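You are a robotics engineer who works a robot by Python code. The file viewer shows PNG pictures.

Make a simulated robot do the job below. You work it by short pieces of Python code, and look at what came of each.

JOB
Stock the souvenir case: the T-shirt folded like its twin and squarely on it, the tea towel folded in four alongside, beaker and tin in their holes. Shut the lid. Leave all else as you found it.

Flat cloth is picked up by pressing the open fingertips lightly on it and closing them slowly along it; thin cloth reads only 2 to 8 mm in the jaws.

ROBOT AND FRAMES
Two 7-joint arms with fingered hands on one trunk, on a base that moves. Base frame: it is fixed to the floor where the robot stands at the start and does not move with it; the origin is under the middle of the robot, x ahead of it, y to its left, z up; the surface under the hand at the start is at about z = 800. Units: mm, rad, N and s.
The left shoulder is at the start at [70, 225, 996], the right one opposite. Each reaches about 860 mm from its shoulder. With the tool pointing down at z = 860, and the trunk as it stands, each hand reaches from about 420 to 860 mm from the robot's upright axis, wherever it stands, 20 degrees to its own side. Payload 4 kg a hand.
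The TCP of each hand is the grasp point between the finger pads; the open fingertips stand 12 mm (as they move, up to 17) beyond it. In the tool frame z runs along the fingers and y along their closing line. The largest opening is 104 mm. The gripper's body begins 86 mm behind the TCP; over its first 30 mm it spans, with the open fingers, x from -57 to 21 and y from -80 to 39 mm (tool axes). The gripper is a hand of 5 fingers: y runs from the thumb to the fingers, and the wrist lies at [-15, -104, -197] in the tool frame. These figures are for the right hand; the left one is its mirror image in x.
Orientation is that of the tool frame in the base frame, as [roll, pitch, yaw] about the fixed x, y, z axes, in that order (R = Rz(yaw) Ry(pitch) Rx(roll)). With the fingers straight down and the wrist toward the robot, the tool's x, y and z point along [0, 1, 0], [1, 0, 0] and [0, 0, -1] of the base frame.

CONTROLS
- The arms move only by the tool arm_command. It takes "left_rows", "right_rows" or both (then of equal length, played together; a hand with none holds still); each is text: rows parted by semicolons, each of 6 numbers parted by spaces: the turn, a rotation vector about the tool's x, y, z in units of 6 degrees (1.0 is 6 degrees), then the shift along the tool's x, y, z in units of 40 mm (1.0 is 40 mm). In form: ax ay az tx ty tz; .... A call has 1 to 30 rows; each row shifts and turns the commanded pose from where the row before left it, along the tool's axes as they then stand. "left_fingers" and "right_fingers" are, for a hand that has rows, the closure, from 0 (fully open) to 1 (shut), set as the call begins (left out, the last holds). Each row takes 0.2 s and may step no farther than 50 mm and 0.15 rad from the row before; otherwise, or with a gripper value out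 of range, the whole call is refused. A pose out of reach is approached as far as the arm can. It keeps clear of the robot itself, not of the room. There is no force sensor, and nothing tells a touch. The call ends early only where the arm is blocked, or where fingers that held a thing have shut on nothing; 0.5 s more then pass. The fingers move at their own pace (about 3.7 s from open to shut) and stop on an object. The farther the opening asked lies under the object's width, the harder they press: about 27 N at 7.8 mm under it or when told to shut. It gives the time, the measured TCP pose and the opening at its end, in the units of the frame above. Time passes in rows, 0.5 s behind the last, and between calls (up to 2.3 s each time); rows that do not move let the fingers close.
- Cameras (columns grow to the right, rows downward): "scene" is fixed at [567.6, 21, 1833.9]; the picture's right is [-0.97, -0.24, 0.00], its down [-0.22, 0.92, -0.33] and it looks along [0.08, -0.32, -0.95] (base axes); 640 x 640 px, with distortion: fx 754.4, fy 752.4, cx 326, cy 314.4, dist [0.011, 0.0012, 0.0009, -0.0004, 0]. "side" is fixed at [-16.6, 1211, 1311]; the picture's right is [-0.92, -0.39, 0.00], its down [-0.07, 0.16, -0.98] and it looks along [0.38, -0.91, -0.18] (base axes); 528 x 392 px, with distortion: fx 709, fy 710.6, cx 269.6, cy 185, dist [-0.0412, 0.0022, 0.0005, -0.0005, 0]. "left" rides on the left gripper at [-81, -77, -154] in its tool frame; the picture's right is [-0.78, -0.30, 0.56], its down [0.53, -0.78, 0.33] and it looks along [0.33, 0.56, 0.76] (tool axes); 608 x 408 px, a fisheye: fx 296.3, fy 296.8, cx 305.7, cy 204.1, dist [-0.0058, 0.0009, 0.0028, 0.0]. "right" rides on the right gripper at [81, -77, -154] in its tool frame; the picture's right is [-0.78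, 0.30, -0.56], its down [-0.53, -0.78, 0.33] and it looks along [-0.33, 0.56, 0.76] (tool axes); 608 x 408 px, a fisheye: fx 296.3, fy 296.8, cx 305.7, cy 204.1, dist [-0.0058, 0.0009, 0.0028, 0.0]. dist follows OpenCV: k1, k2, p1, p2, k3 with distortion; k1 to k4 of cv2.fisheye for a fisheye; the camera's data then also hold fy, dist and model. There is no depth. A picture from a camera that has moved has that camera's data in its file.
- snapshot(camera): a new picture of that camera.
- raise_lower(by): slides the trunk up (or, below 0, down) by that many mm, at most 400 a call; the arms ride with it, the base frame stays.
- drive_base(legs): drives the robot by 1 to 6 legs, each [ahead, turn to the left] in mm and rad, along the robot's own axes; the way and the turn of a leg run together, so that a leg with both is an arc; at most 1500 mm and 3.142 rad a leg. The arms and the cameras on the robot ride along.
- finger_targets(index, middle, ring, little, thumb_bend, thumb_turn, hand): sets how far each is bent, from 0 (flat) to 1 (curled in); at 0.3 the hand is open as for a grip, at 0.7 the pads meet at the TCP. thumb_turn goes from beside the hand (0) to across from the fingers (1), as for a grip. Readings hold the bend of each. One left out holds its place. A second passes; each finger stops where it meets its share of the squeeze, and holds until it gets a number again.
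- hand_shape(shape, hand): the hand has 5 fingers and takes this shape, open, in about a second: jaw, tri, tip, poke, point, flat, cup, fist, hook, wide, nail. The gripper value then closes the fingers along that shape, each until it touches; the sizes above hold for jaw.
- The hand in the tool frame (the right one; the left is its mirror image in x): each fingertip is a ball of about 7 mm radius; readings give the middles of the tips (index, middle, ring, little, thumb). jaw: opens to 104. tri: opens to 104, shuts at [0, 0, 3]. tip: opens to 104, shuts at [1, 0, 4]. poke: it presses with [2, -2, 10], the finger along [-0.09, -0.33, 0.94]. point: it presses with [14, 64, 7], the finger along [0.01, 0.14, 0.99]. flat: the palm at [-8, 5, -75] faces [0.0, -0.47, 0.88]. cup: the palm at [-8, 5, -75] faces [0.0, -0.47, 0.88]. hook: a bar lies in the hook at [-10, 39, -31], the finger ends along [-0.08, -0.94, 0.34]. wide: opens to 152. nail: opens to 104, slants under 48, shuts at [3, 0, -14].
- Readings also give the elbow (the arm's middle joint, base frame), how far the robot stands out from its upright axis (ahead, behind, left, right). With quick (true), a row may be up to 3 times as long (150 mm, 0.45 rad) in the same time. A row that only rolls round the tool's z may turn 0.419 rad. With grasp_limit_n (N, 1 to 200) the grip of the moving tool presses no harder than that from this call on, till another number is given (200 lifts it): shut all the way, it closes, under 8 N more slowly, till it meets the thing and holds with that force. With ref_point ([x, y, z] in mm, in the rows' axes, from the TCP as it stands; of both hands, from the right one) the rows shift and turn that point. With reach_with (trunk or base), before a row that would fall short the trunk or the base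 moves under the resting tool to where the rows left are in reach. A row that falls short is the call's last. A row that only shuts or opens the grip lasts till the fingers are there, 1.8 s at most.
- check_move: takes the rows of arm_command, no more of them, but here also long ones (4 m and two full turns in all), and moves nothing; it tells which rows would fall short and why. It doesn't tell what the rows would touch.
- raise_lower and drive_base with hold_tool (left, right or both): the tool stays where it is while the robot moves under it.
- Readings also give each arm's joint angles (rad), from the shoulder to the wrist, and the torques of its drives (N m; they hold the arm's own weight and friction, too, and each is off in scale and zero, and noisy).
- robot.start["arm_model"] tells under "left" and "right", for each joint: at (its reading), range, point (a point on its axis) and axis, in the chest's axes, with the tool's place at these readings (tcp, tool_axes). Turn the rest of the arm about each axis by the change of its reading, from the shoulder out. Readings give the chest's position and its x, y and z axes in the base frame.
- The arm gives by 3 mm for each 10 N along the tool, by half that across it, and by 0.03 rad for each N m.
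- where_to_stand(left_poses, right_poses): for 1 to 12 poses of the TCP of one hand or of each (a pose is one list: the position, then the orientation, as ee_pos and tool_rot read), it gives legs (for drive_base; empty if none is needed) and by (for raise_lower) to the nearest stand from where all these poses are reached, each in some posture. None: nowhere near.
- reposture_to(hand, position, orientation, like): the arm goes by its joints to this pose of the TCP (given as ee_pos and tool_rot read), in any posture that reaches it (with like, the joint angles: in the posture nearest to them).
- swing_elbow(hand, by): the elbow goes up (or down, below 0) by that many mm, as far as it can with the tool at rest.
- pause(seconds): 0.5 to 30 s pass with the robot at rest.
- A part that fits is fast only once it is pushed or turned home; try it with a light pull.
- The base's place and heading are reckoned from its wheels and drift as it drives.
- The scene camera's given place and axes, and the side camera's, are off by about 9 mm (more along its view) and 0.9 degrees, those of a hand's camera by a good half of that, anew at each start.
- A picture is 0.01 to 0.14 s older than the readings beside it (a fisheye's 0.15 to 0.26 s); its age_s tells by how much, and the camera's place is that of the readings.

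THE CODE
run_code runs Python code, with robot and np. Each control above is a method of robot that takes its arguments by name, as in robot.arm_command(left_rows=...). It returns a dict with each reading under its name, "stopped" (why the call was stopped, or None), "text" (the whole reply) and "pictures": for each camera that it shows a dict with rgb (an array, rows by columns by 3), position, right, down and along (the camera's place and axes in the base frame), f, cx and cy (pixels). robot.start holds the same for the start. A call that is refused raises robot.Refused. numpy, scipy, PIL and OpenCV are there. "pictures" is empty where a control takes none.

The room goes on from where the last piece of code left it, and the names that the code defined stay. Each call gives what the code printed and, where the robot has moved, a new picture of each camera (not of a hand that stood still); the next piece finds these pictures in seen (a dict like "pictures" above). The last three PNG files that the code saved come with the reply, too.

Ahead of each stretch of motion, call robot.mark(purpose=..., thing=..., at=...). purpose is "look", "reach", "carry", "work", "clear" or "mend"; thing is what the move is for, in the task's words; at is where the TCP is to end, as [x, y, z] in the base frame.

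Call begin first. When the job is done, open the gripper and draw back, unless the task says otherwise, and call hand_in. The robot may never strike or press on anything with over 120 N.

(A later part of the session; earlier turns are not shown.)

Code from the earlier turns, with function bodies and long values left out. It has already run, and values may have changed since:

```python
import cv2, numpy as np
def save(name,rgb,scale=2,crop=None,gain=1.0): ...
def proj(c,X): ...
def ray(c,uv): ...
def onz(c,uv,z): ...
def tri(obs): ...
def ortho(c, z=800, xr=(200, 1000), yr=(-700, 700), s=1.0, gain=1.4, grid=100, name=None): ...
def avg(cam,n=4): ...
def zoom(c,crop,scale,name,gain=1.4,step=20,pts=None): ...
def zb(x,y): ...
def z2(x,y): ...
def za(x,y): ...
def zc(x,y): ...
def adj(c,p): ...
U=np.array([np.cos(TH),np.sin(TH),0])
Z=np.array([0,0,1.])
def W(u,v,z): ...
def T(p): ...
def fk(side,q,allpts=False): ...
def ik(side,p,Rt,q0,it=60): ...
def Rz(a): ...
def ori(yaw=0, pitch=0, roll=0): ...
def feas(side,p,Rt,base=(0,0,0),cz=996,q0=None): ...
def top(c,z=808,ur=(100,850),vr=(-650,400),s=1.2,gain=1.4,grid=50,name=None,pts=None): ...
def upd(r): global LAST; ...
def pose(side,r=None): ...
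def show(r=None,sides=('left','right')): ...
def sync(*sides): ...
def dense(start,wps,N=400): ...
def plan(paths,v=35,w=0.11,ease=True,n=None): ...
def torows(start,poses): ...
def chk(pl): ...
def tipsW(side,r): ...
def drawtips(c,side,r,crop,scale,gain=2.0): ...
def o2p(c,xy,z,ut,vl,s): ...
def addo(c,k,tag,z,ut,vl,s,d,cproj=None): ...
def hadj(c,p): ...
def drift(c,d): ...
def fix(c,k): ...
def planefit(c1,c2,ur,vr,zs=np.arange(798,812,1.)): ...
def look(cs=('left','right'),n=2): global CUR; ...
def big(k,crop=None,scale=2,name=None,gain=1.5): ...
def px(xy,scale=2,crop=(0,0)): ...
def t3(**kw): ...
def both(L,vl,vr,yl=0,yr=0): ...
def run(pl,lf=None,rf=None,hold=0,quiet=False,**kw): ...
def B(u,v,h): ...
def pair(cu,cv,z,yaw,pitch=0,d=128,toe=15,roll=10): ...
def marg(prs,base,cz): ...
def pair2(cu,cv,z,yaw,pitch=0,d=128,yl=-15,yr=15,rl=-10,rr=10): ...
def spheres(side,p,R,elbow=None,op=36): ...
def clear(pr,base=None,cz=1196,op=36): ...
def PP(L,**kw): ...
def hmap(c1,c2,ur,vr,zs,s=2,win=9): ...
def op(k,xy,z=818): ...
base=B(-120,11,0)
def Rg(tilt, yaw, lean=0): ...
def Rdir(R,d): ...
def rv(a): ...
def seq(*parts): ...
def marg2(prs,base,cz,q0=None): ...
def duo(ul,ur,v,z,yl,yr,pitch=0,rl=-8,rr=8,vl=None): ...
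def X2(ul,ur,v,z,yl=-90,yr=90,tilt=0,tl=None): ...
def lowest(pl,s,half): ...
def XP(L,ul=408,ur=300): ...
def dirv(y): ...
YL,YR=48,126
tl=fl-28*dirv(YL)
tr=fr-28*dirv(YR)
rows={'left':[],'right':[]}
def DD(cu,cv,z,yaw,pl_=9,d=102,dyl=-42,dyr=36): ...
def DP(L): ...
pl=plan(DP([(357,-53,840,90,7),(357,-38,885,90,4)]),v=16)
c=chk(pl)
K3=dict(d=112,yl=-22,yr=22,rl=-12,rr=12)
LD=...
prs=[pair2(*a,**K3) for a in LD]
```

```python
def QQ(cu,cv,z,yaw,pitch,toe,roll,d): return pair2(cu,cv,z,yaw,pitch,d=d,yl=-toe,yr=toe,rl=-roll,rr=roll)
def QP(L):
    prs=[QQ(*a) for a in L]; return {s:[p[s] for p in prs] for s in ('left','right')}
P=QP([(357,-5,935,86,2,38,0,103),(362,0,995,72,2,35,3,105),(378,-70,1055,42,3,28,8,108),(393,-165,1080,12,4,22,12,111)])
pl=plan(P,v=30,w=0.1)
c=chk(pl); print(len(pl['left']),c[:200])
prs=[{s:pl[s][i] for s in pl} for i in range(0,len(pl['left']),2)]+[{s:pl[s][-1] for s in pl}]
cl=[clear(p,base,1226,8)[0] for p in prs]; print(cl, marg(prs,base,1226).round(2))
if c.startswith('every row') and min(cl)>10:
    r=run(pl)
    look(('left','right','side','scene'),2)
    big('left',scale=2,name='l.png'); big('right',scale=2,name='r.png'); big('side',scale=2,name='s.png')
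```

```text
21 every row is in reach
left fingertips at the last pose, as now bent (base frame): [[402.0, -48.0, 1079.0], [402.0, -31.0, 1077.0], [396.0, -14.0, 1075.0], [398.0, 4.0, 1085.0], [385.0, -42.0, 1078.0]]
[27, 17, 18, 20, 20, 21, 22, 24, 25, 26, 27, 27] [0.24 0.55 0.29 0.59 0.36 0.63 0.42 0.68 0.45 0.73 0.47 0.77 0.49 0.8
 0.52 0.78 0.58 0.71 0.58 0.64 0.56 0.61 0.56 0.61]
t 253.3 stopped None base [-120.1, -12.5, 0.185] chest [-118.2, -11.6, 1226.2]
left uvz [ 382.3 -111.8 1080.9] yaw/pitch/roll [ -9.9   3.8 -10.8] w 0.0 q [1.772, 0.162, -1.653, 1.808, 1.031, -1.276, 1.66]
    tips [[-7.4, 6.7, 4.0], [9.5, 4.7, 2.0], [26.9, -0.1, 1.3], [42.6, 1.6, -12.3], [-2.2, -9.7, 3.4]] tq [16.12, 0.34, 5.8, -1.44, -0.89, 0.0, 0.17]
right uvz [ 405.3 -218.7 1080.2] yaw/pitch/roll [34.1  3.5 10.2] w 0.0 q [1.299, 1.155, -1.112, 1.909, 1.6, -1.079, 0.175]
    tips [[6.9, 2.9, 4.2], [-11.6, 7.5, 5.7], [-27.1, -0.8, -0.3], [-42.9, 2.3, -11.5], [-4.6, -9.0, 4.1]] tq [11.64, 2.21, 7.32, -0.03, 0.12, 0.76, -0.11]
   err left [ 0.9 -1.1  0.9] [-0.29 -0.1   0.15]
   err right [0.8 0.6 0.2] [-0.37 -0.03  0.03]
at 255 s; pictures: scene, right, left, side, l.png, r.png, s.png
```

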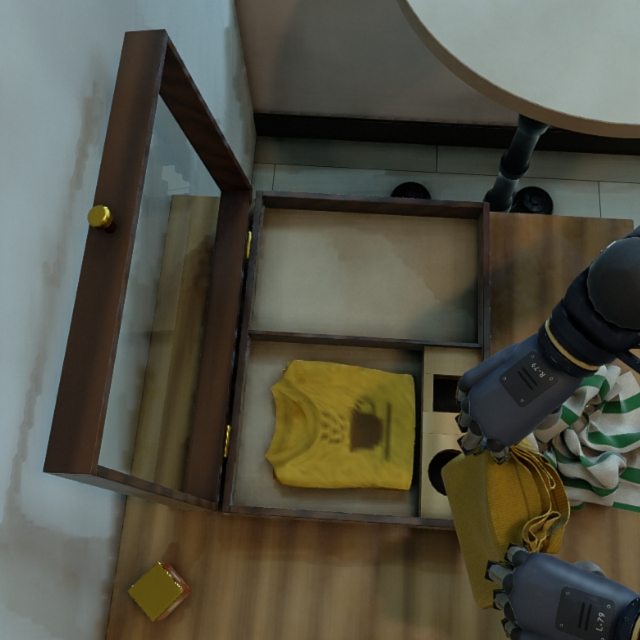

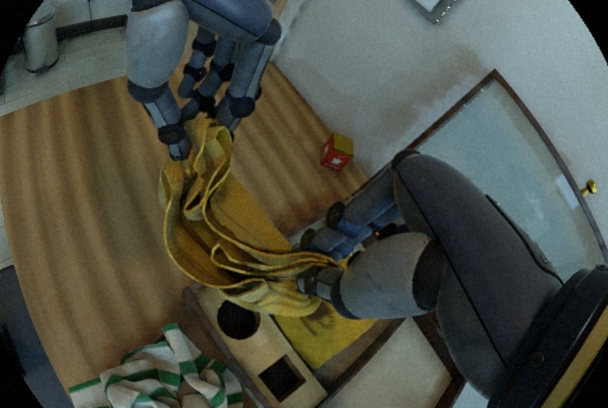

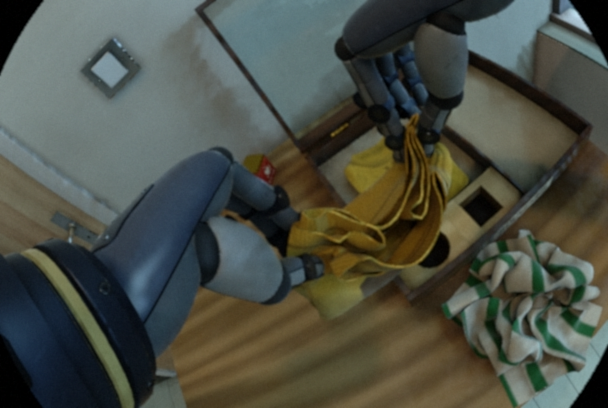

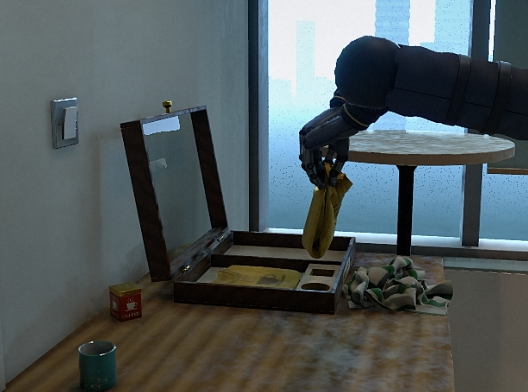

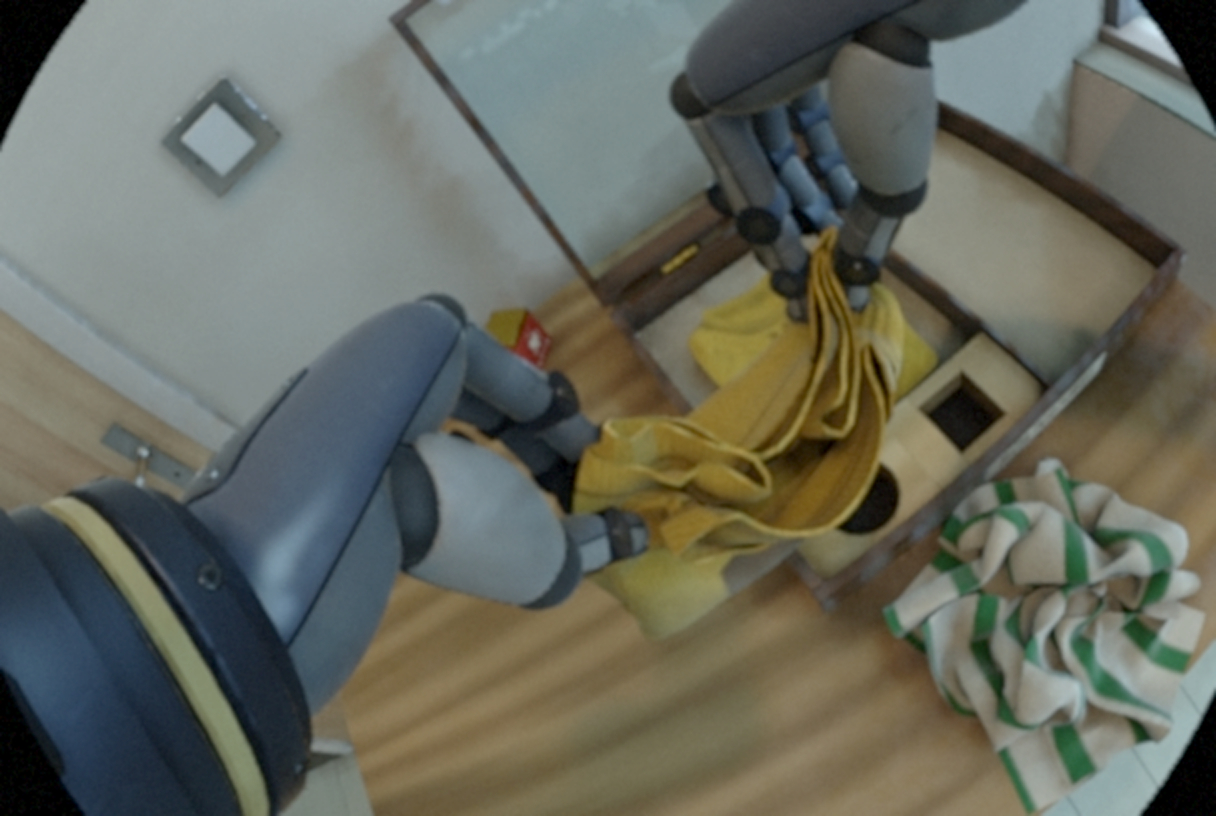

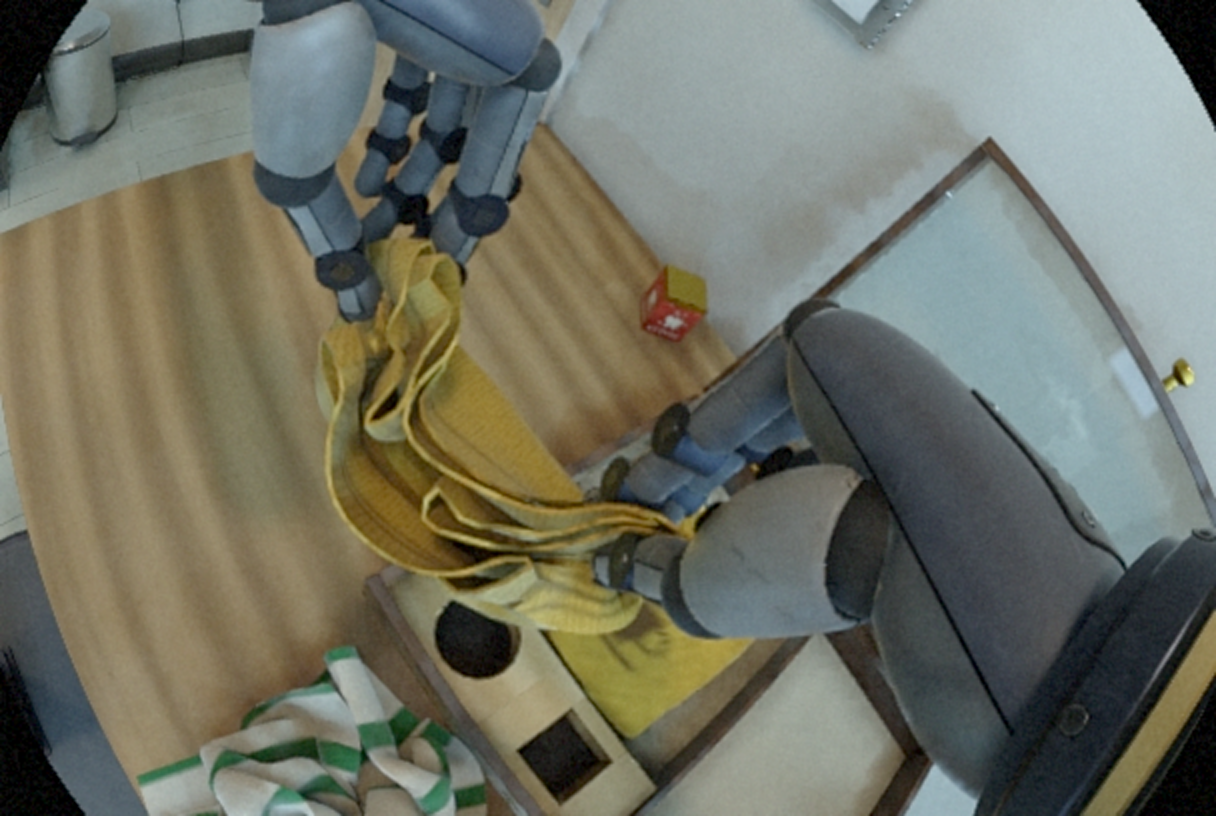

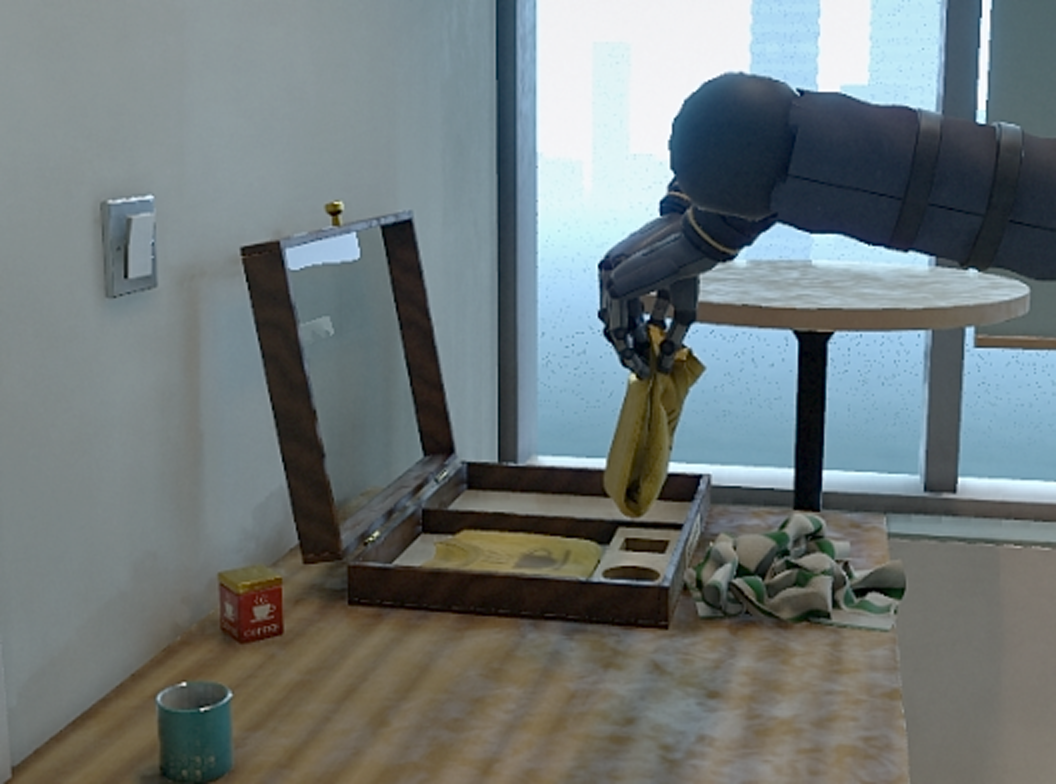

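```python
r=upd(robot.drive_base(legs=[[105,-0.21]])); print(r['stopped'])
r=upd(robot.raise_lower(by=-75)); sync(); show()
def curbase():
    b=LAST['robot x, y, heading']; return (b[0],b[1],np.degrees(b[2])),LAST['chest position'][2]
base,cz=curbase(); print(T(np.array([base[0],base[1],0])),base[2]-10.5,cz)
look(('left','right','side','scene'),3)
big('left',scale=2,name='l.png'); big('scene',scale=2,crop=(200,300,600,640),name='c.png'); zoom(CUR['side'],(160,130,380,330),4,'s.png',gain=1.6)
```

```text
None
t 260.4 stopped None base [-17.9, 0.9, -0.03] chest [-15.1, -3.0, 1150.8]
left uvz [ 449.  -224.  1006.5] yaw/pitch/roll [-21.8   3.8 -10.8] w 0.0 q [1.772, 0.162, -1.651, 1.806, 1.033, -1.278, 1.66]
    tips [[-7.4, 6.7, 4.0], [9.5, 4.7, 2.0], [26.9, -0.1, 1.3], [42.6, 1.6, -12.3], [-2.2, -9.7, 3.4]] tq [16.01, 0.66, 5.96, -2.29, -0.89, 0.11, 0.1]
right uvz [ 448.7 -333.3 1006.1] yaw/pitch/roll [22.2  3.5 10.2] w 0.0 q [1.304, 1.159, -1.117, 1.909, 1.606, -1.079, 0.171]
    tips [[6.9, 2.9, 4.2], [-11.6, 7.5, 5.7], [-27.1, -0.8, -0.3], [-42.9, 2.3, -11.5], [-4.6, -9.0, 4.1]] tq [11.35, 2.9, 7.49, 0.51, -0.02, 0.95, -0.08]
[-17.43625087   4.14694532   0.        ] -12.21887338539247 1150.8
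at 262 s; pictures: scene, right, left, side, l.png, c.png, s.png
```

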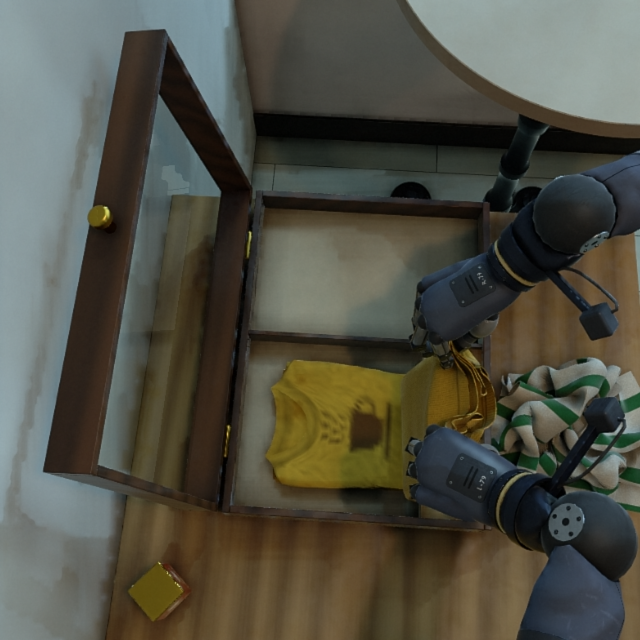

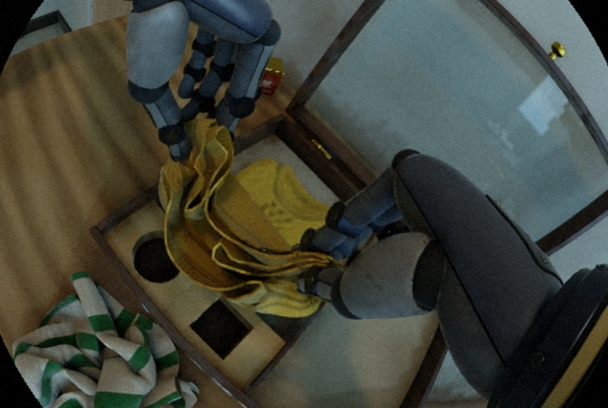

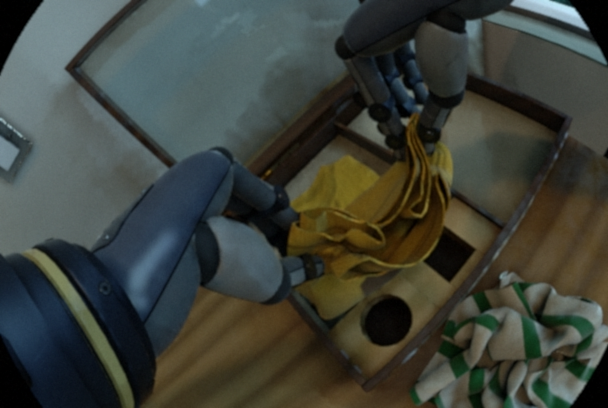

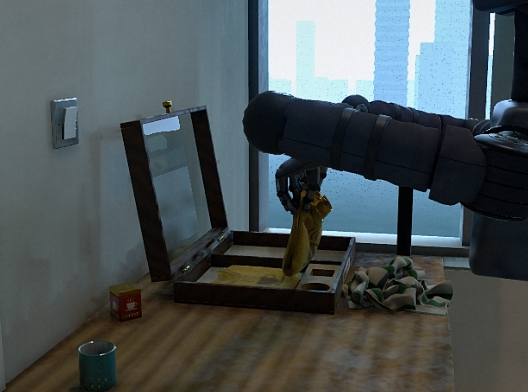

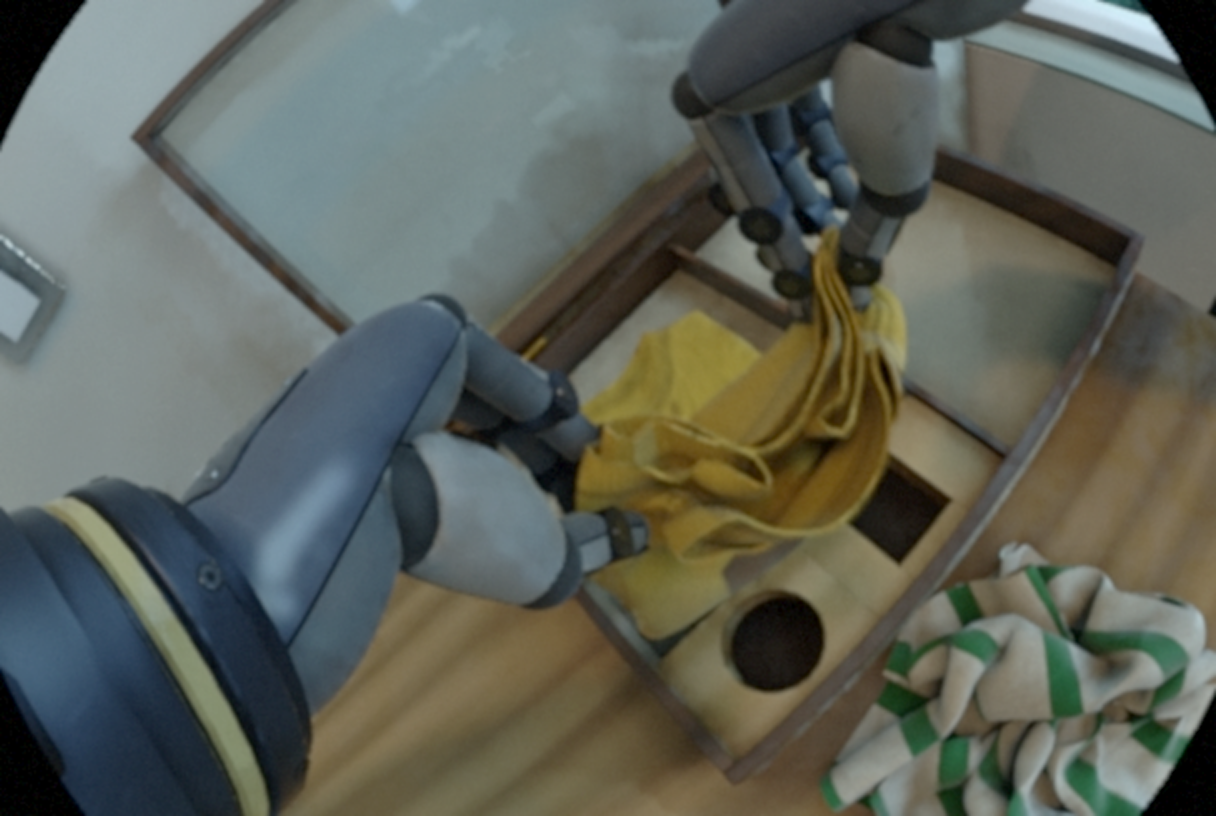

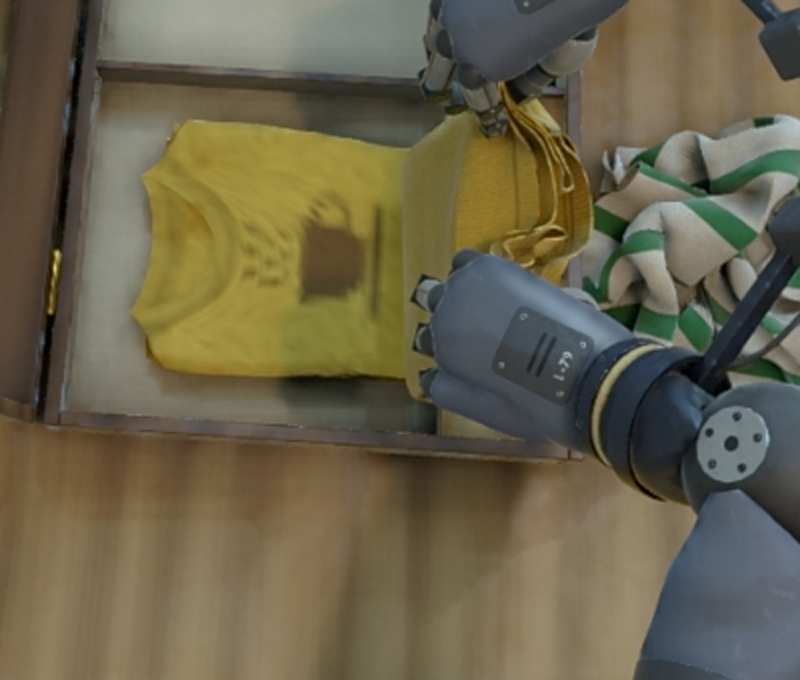

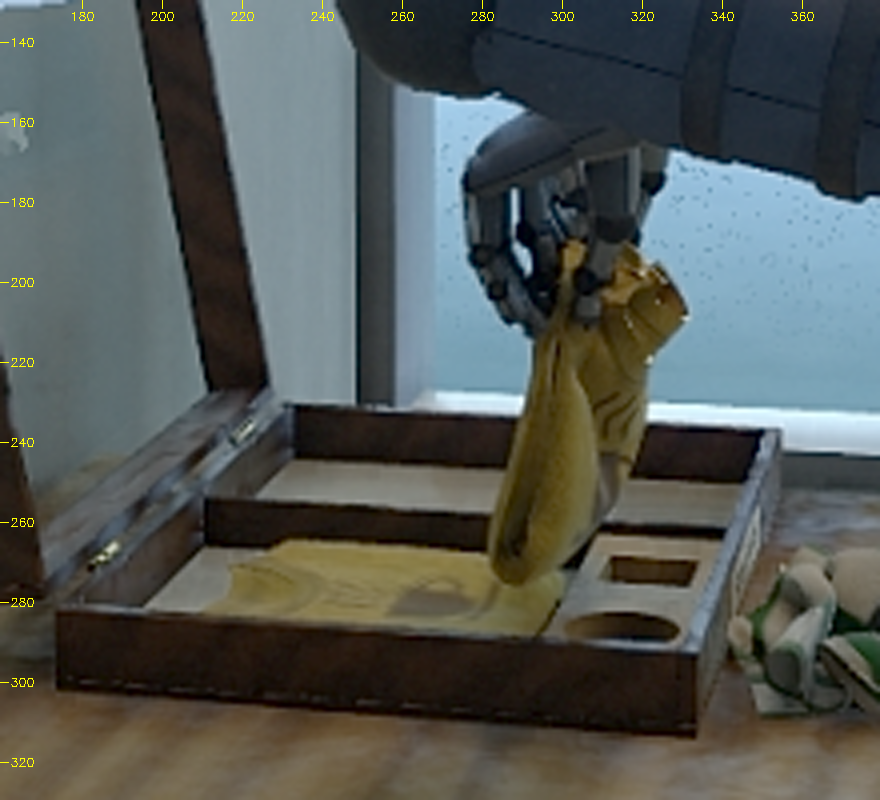

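```python
print('left corner',t3(scene=(408,497),side=(287,271)), t3(left=(324,317),side=(288,274)))
def hz(k,uv,z): return T(onz(CUR[k],uv,z)).round(1)
print('round hole (414.6,-224.9):',hz('left',px((772,640)),834),hz('right',(157,256),834),hz('scene',(451.5,473),834))
print('case corner',hz('left',px((733,778)),846),hz('right',(91,230),846))
for uv in [(403,378),(403,420),(405,490)]: print(hz('scene',uv,885))
a=top(CUR['scene'],828,(400,720),(-420,-140),3,grid=20,name='c.png')
a=top(CUR['left'],834,(340,720),(-420,-140),2.5,grid=20,name='l.png')
a=top(CUR['right'],834,(340,720),(-420,-140),2.5,grid=20,name='r.png')
```

```text
left corner (array([ 470., -186.,  876.]), [3.2, 3.2]) (array([ 461., -183.,  870.]), [3.6, 3.6])
round hole (414.6,-224.9): [ 415.7 -227.5  834. ] [ 414.8 -226.4  834. ] [ 414.4 -224.2  834. ]
case corner [ 370.5 -161.   846. ] [ 369.  -159.9  846. ]
[ 485.6 -332.9  885. ]
[ 483.7 -278.6  885. ]
[ 478.4 -192.7  885. ]
at 262 s; pictures: c.png, l.png, r.png
```

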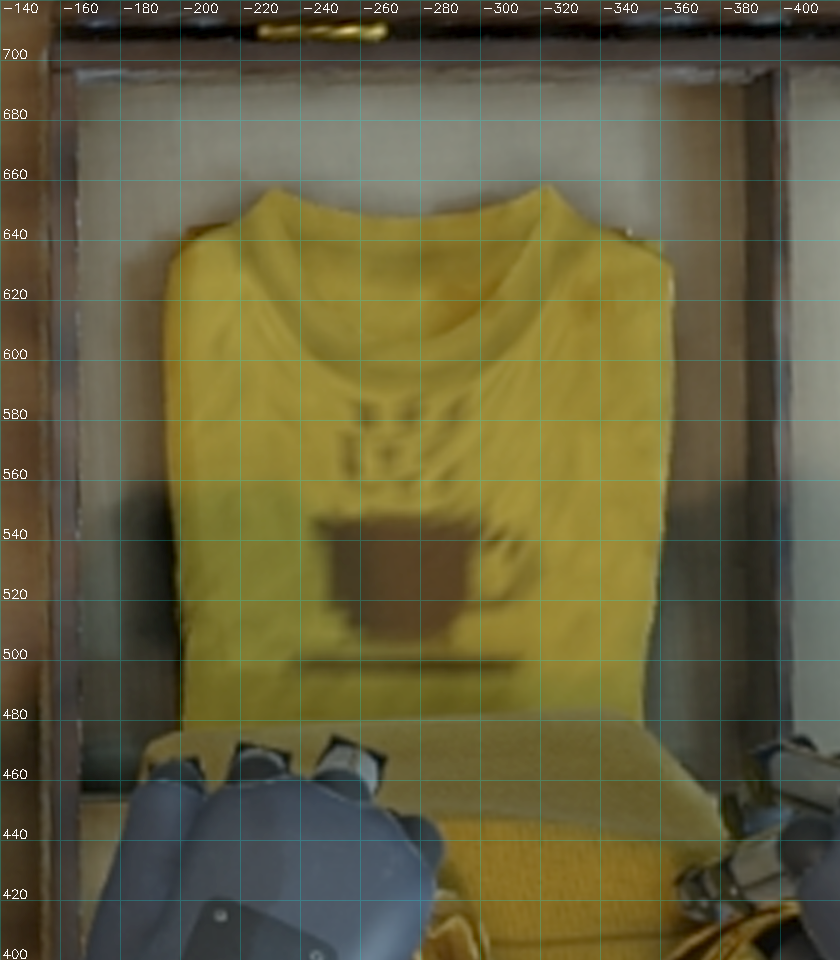

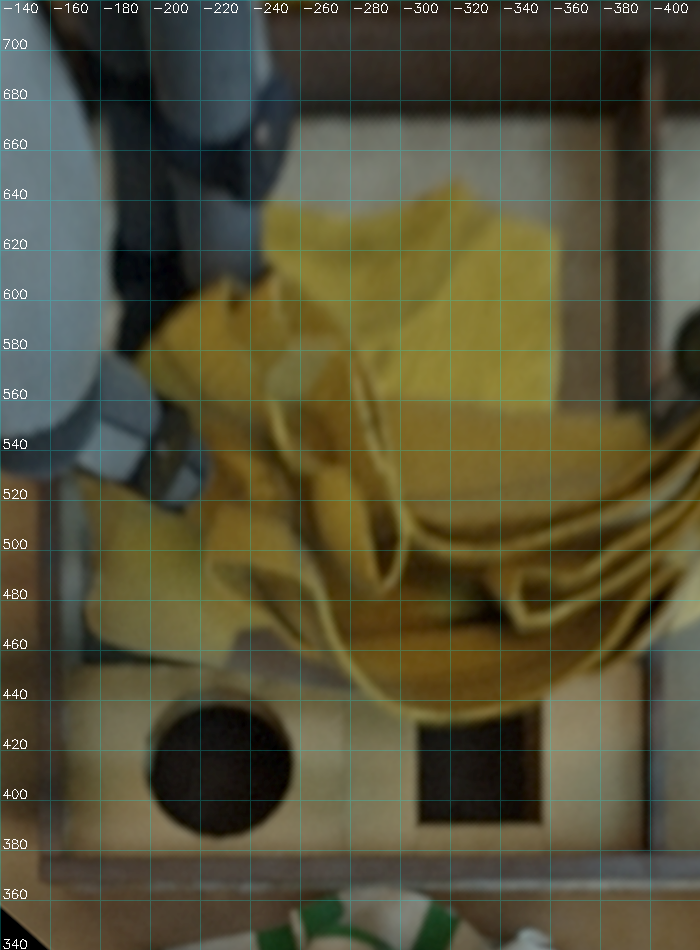

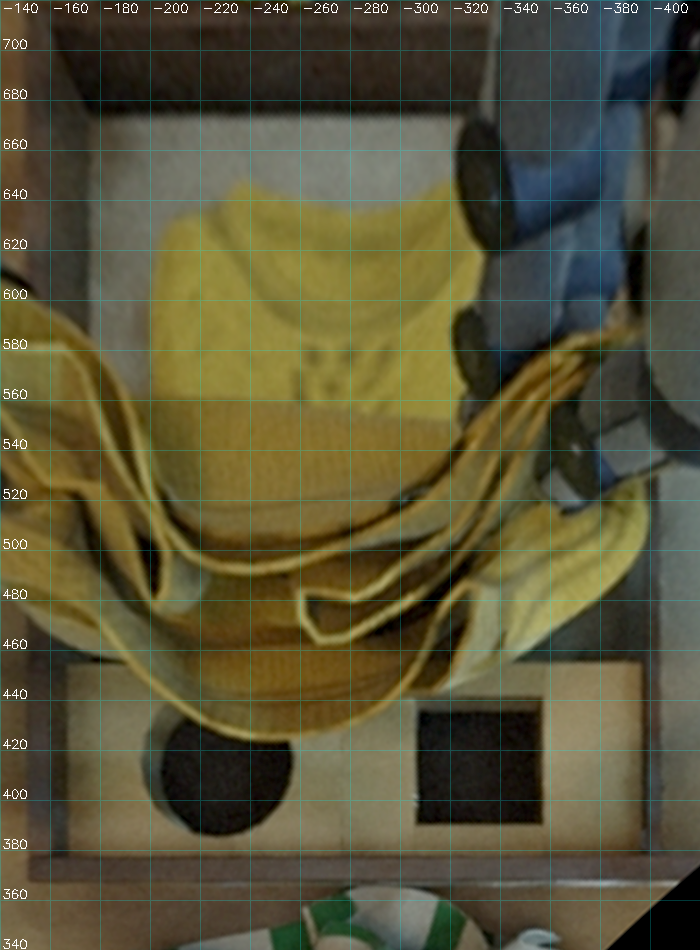

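```python
def skew(pr,du,dz):
    return {'left':(pr['left'][0]-du*U-dz*Z,pr['left'][1]),'right':(pr['right'][0]+du*U+dz*Z,pr['right'][1])}
L=[(450,976,2,0,6),(488,948,-4,3,5),(543,903,-11,5,3),(583,870,-17,6,1),(598,855,-20,6,0)]
prs=[skew(QQ(u,-280,z,0,p,22,12,111),du,dz) for u,z,p,du,dz in L]
pl=plan({s:[p[s] for p in prs] for s in ('left','right')},v=18,w=0.1)
c=chk(pl); print(len(pl['left']),c[:30])
prs=[{s:pl[s][i] for s in pl} for i in range(0,len(pl['left']),2)]+[{s:pl[s][-1] for s in pl}]
cl=[clear(p,base,cz,8)[0] for p in prs]; print(cl, marg(prs,base,cz).round(2))
if c.startswith('every row') and min(cl)>10:
    robot.mark(purpose='carry',thing='folded T-shirt onto its twin',at=list(map(float,W(598,-280,855))))
    r=run(pl)
    look(('left','right','side','scene'),3)
    big('left',scale=2,name='l.png'); a=top(CUR['scene'],840,(400,720),(-420,-140),3,grid=20,name='c.png'); zoom(CUR['side'],(160,180,380,330),5,'s.png',gain=1.6)
```

```text
16 every row is in reach
left fin
[26, 28, 28, 28, 28, 28, 28, 28, 28] [0.56 0.63 0.56 0.65 0.57 0.78 0.58 0.85 0.56 0.82 0.54 0.79 0.49 0.74
 0.42 0.55 0.4  0.42]
t 268.6 stopped None base [-18.0, 0.9, -0.03] chest [-14.9, -3.1, 1151.9]
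left uvz [ 591.5 -225.   854. ] yaw/pitch/roll [-23.4 -18.4 -19.7] w 0.0 q [1.408, 0.019, -1.588, 0.855, 1.477, -1.007, 0.805]
    tips [[-7.4, 6.7, 4.0], [9.5, 4.7, 2.0], [26.9, -0.1, 1.3], [42.6, 1.6, -12.3], [-2.2, -9.7, 3.4]] tq [20.38, -0.33, 4.32, -0.3, -0.15, 0.57, 0.16]
right uvz [ 604.2 -335.4  854.5] yaw/pitch/roll [ 23.4 -18.4  19.9] w 0.0 q [1.337, 0.34, -1.225, 0.522, 1.649, -1.335, -0.365]
    tips [[6.9, 2.9, 4.2], [-11.6, 7.5, 5.7], [-27.1, -0.8, -0.3], [-42.9, 2.3, -11.5], [-4.6, -9.0, 4.1]] tq [20.0, 1.2, 3.67, 2.19, 0.27, 0.41, -0.06]
   err left [-0.5 -0.5 -1. ] [ 0.02 -0.1  -0.16]
   err right [ 0.2  0.1 -0.5] [ 0.17 -0.02  0.1 ]
at 269 s; pictures: scene, right, left, side, l.png, c.png, s.png
```

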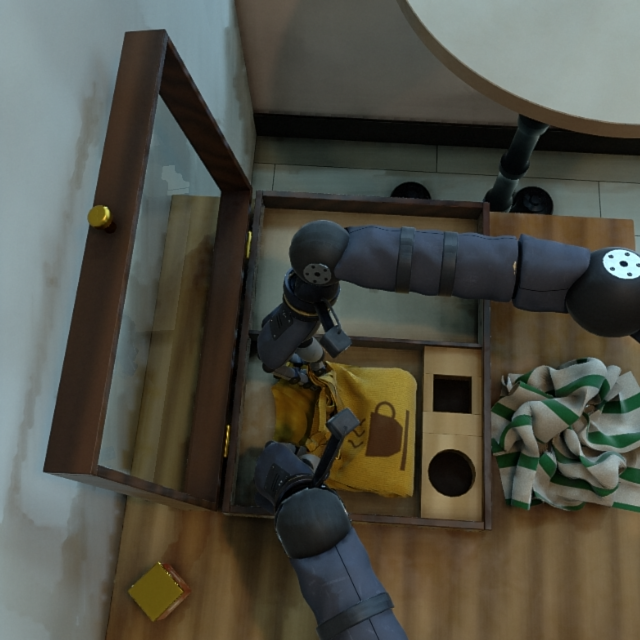

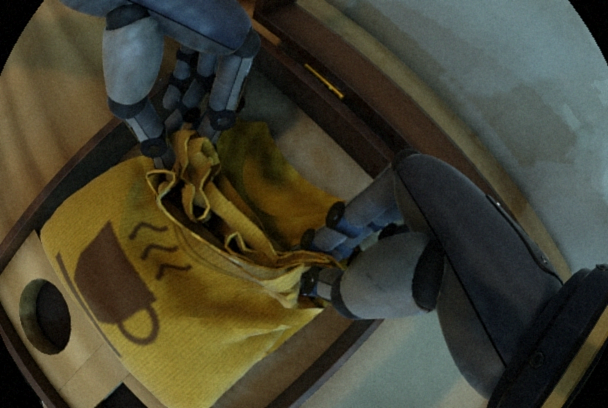

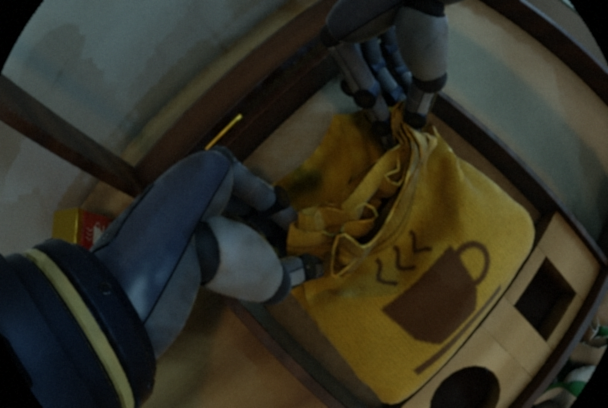

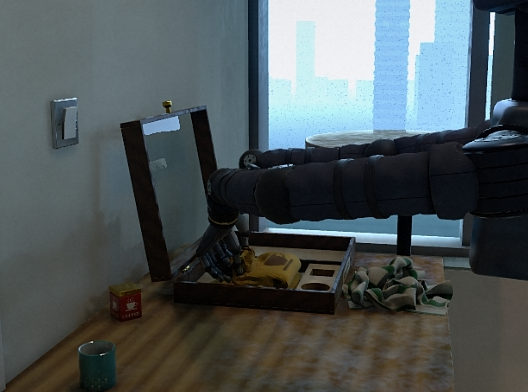

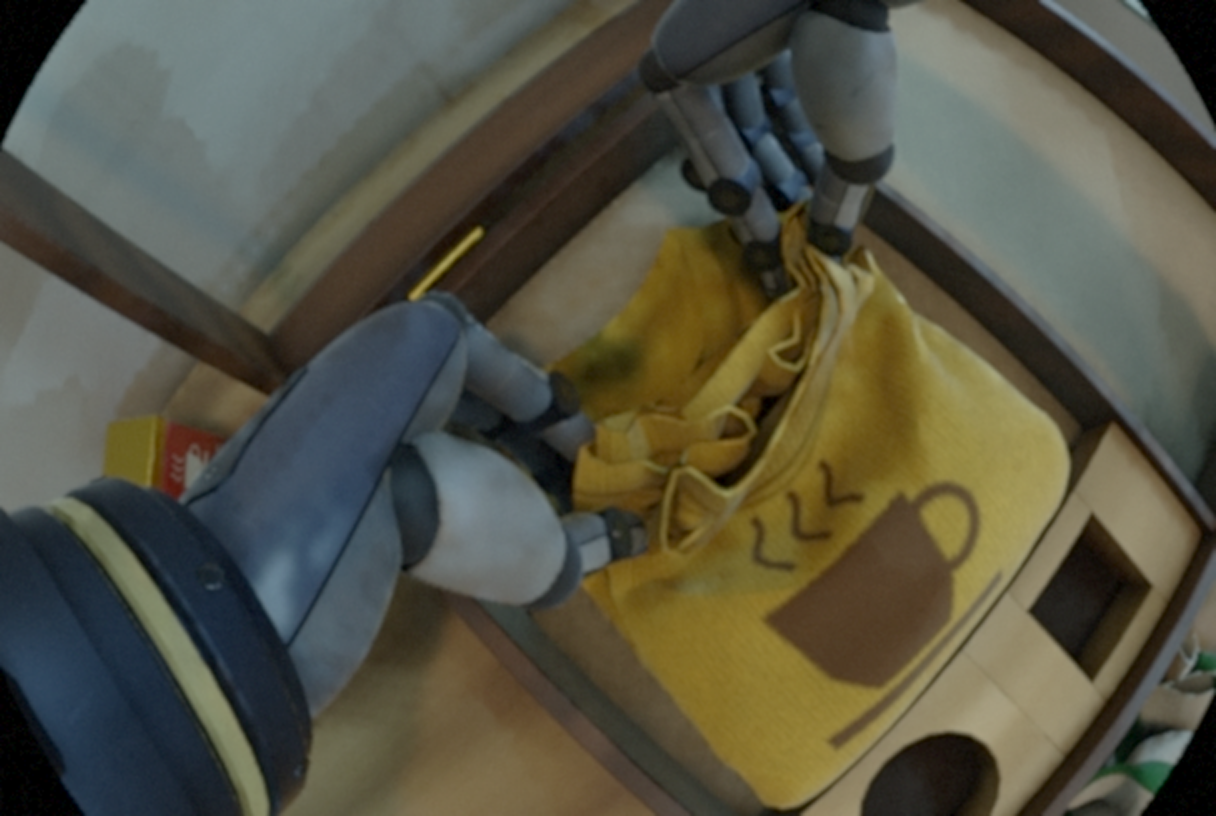

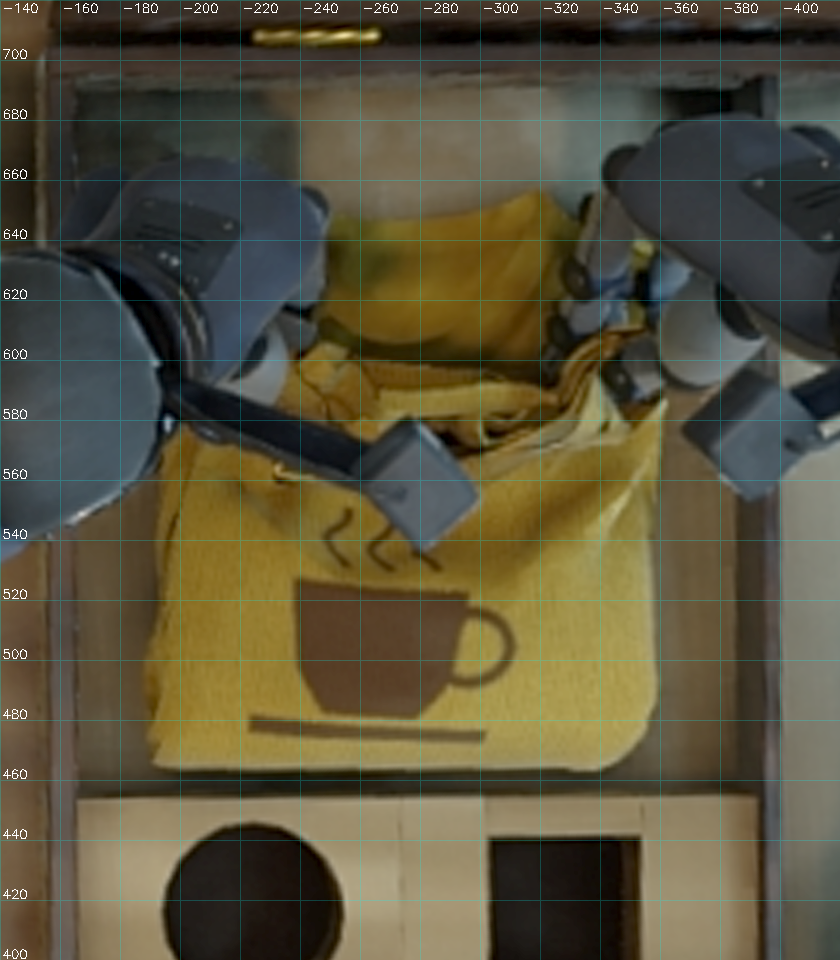

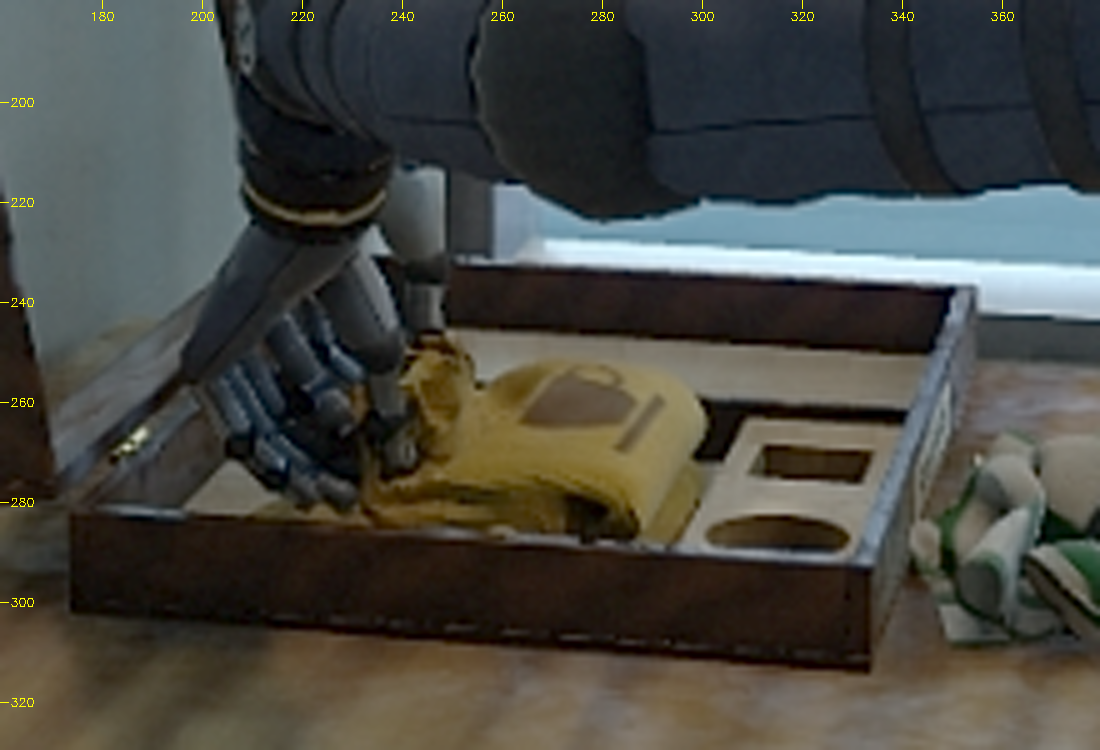

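```python
def QS(L,v0=-281):
    prs=[skew(QQ(u,v0,z,0,p,toe,roll,d),du,0) for u,z,p,toe,roll,d,du in L]; return {s:[p[s] for p in prs] for s in ('left','right')}
pl=seq((QS([(600,857,-6,22,12,111,6)]),dict(n=5,ease=False)),
       (QS([(622,857,8,22,11,108,5),(646,858,18,22,10,106,3),(650,885,16,22,10,112,0),(590,960,12,20,8,150,0)]),dict(v=22,w=0.11)))
c=chk(pl); print(len(pl['left']),c[:30])
prs=[{s:pl[s][i] for s in pl} for i in range(0,len(pl['left']),1)]
cl=[clear(p,base,cz,28)[0] for p in prs]; print(cl, marg(prs[::3],base,cz).round(2))
for p in prs[3:14]:
    A=np.array([np.r_[T(a),r] for s in p for a,r in spheres(s,*p[s],None,28)]); m=A[:,0]+A[:,3]>693
    print((A[:,0]+A[:,3]).max().round(),(A[m,2]-A[m,3]).min().round() if m.any() else None,(A[:,2]-A[:,3]).min().round(),end=' | ')
```

```text
17 every row is in reach
left fin
[28, 28, 28, 28, 28, 27, 24, 20, 16, 12, 15, 18, 21, 25, 30, 35, 38] [0.43 0.56 0.48 0.83 0.5  1.   0.48 1.03 0.5  1.06 0.56 1.08]
678.0 None 838.0 | 677.0 None 840.0 | 678.0 None 841.0 | 680.0 None 844.0 | 685.0 None 843.0 | 692.0 None 841.0 | 699.0 867.0 839.0 | 701.0 873.0 857.0 | 701.0 893.0 878.0 | 696.0 930.0 895.0 | 685.0 None 912.0 |
at 269 s; pictures: scene, side
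```

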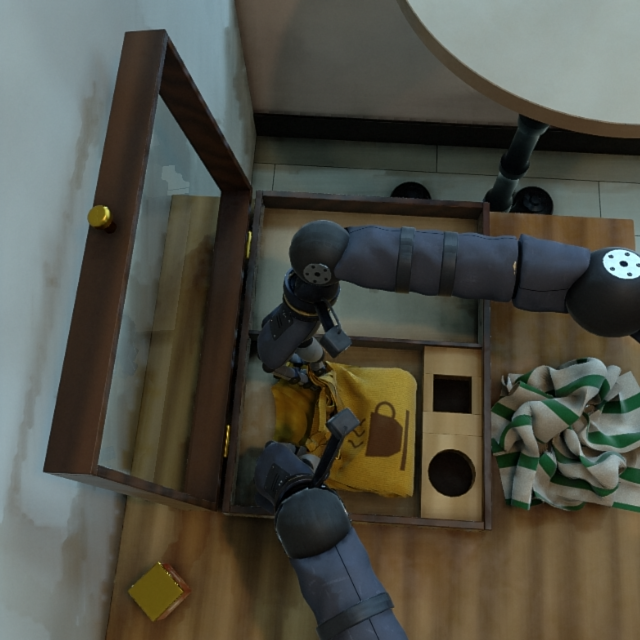

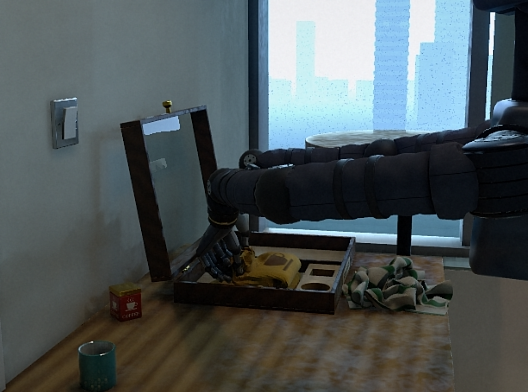

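```python
pl=seq((QS([(600,857,-6,22,12,111,6)]),dict(n=5,ease=False)),
       (QS([(622,857,8,22,11,111,5),(646,858,18,22,11,110,3),(648,888,16,22,10,120,0),(585,950,10,16,6,210,0)]),dict(v=22,w=0.11)))
c=chk(pl); print(len(pl['left']),c[:30])
if c.startswith('every row'):
    robot.mark(purpose='clear',thing='folded T-shirt',at=list(map(float,W(585,-176,950))))
    r=run(pl,lf=0.6,rf=0.6)
    look(('left','right','side','scene'),3)
    big('left',scale=2,name='l.png'); a=top(CUR['scene'],842,(400,720),(-420,-140),3,grid=20,name='c.png'); zoom(CUR['side'],(160,180,380,330),5,'s.png',gain=1.6)
```

```text
18 every row is in reach
left fin
t 273.3 stopped None base [-18.0, 0.9, -0.03] chest [-14.9, -3.1, 1155.2]
left uvz [ 585.1 -176.   949.3] yaw/pitch/roll [-16.1   9.6  -3.2] w 41.0 q [1.667, 0.223, -1.785, 1.562, 0.841, -1.162, 1.524]
    tips [[-6.1, 28.3, 3.6], [10.8, 27.6, 4.2], [27.4, 27.5, 0.8], [41.7, 29.8, -11.0], [0.4, -29.4, 2.9]] tq [18.07, -0.34, 6.48, -1.14, -0.81, 0.13, 0.09]
right uvz [ 584.9 -386.3  948.9] yaw/pitch/roll [16.3  9.8  3.1] w 42.0 q [1.251, 0.901, -1.18, 1.459, 1.403, -0.866, 0.012]
    tips [[6.0, 27.6, 3.9], [-11.1, 27.8, 4.4], [-28.1, 28.1, 0.9], [-43.2, 31.3, -12.1], [0.4, -28.8, 2.5]] tq [15.4, 2.84, 7.72, 1.33, 0.13, 0.95, -0.1]
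   err left [ 0.1  0.  -0.7] [0.02 0.02 0.15]
   err right [-0.1 -0.3 -1.1] [-0.03 -0.25  0.06]
at 273 s; pictures: scene, right, left, side, l.png, c.png, s.png
```

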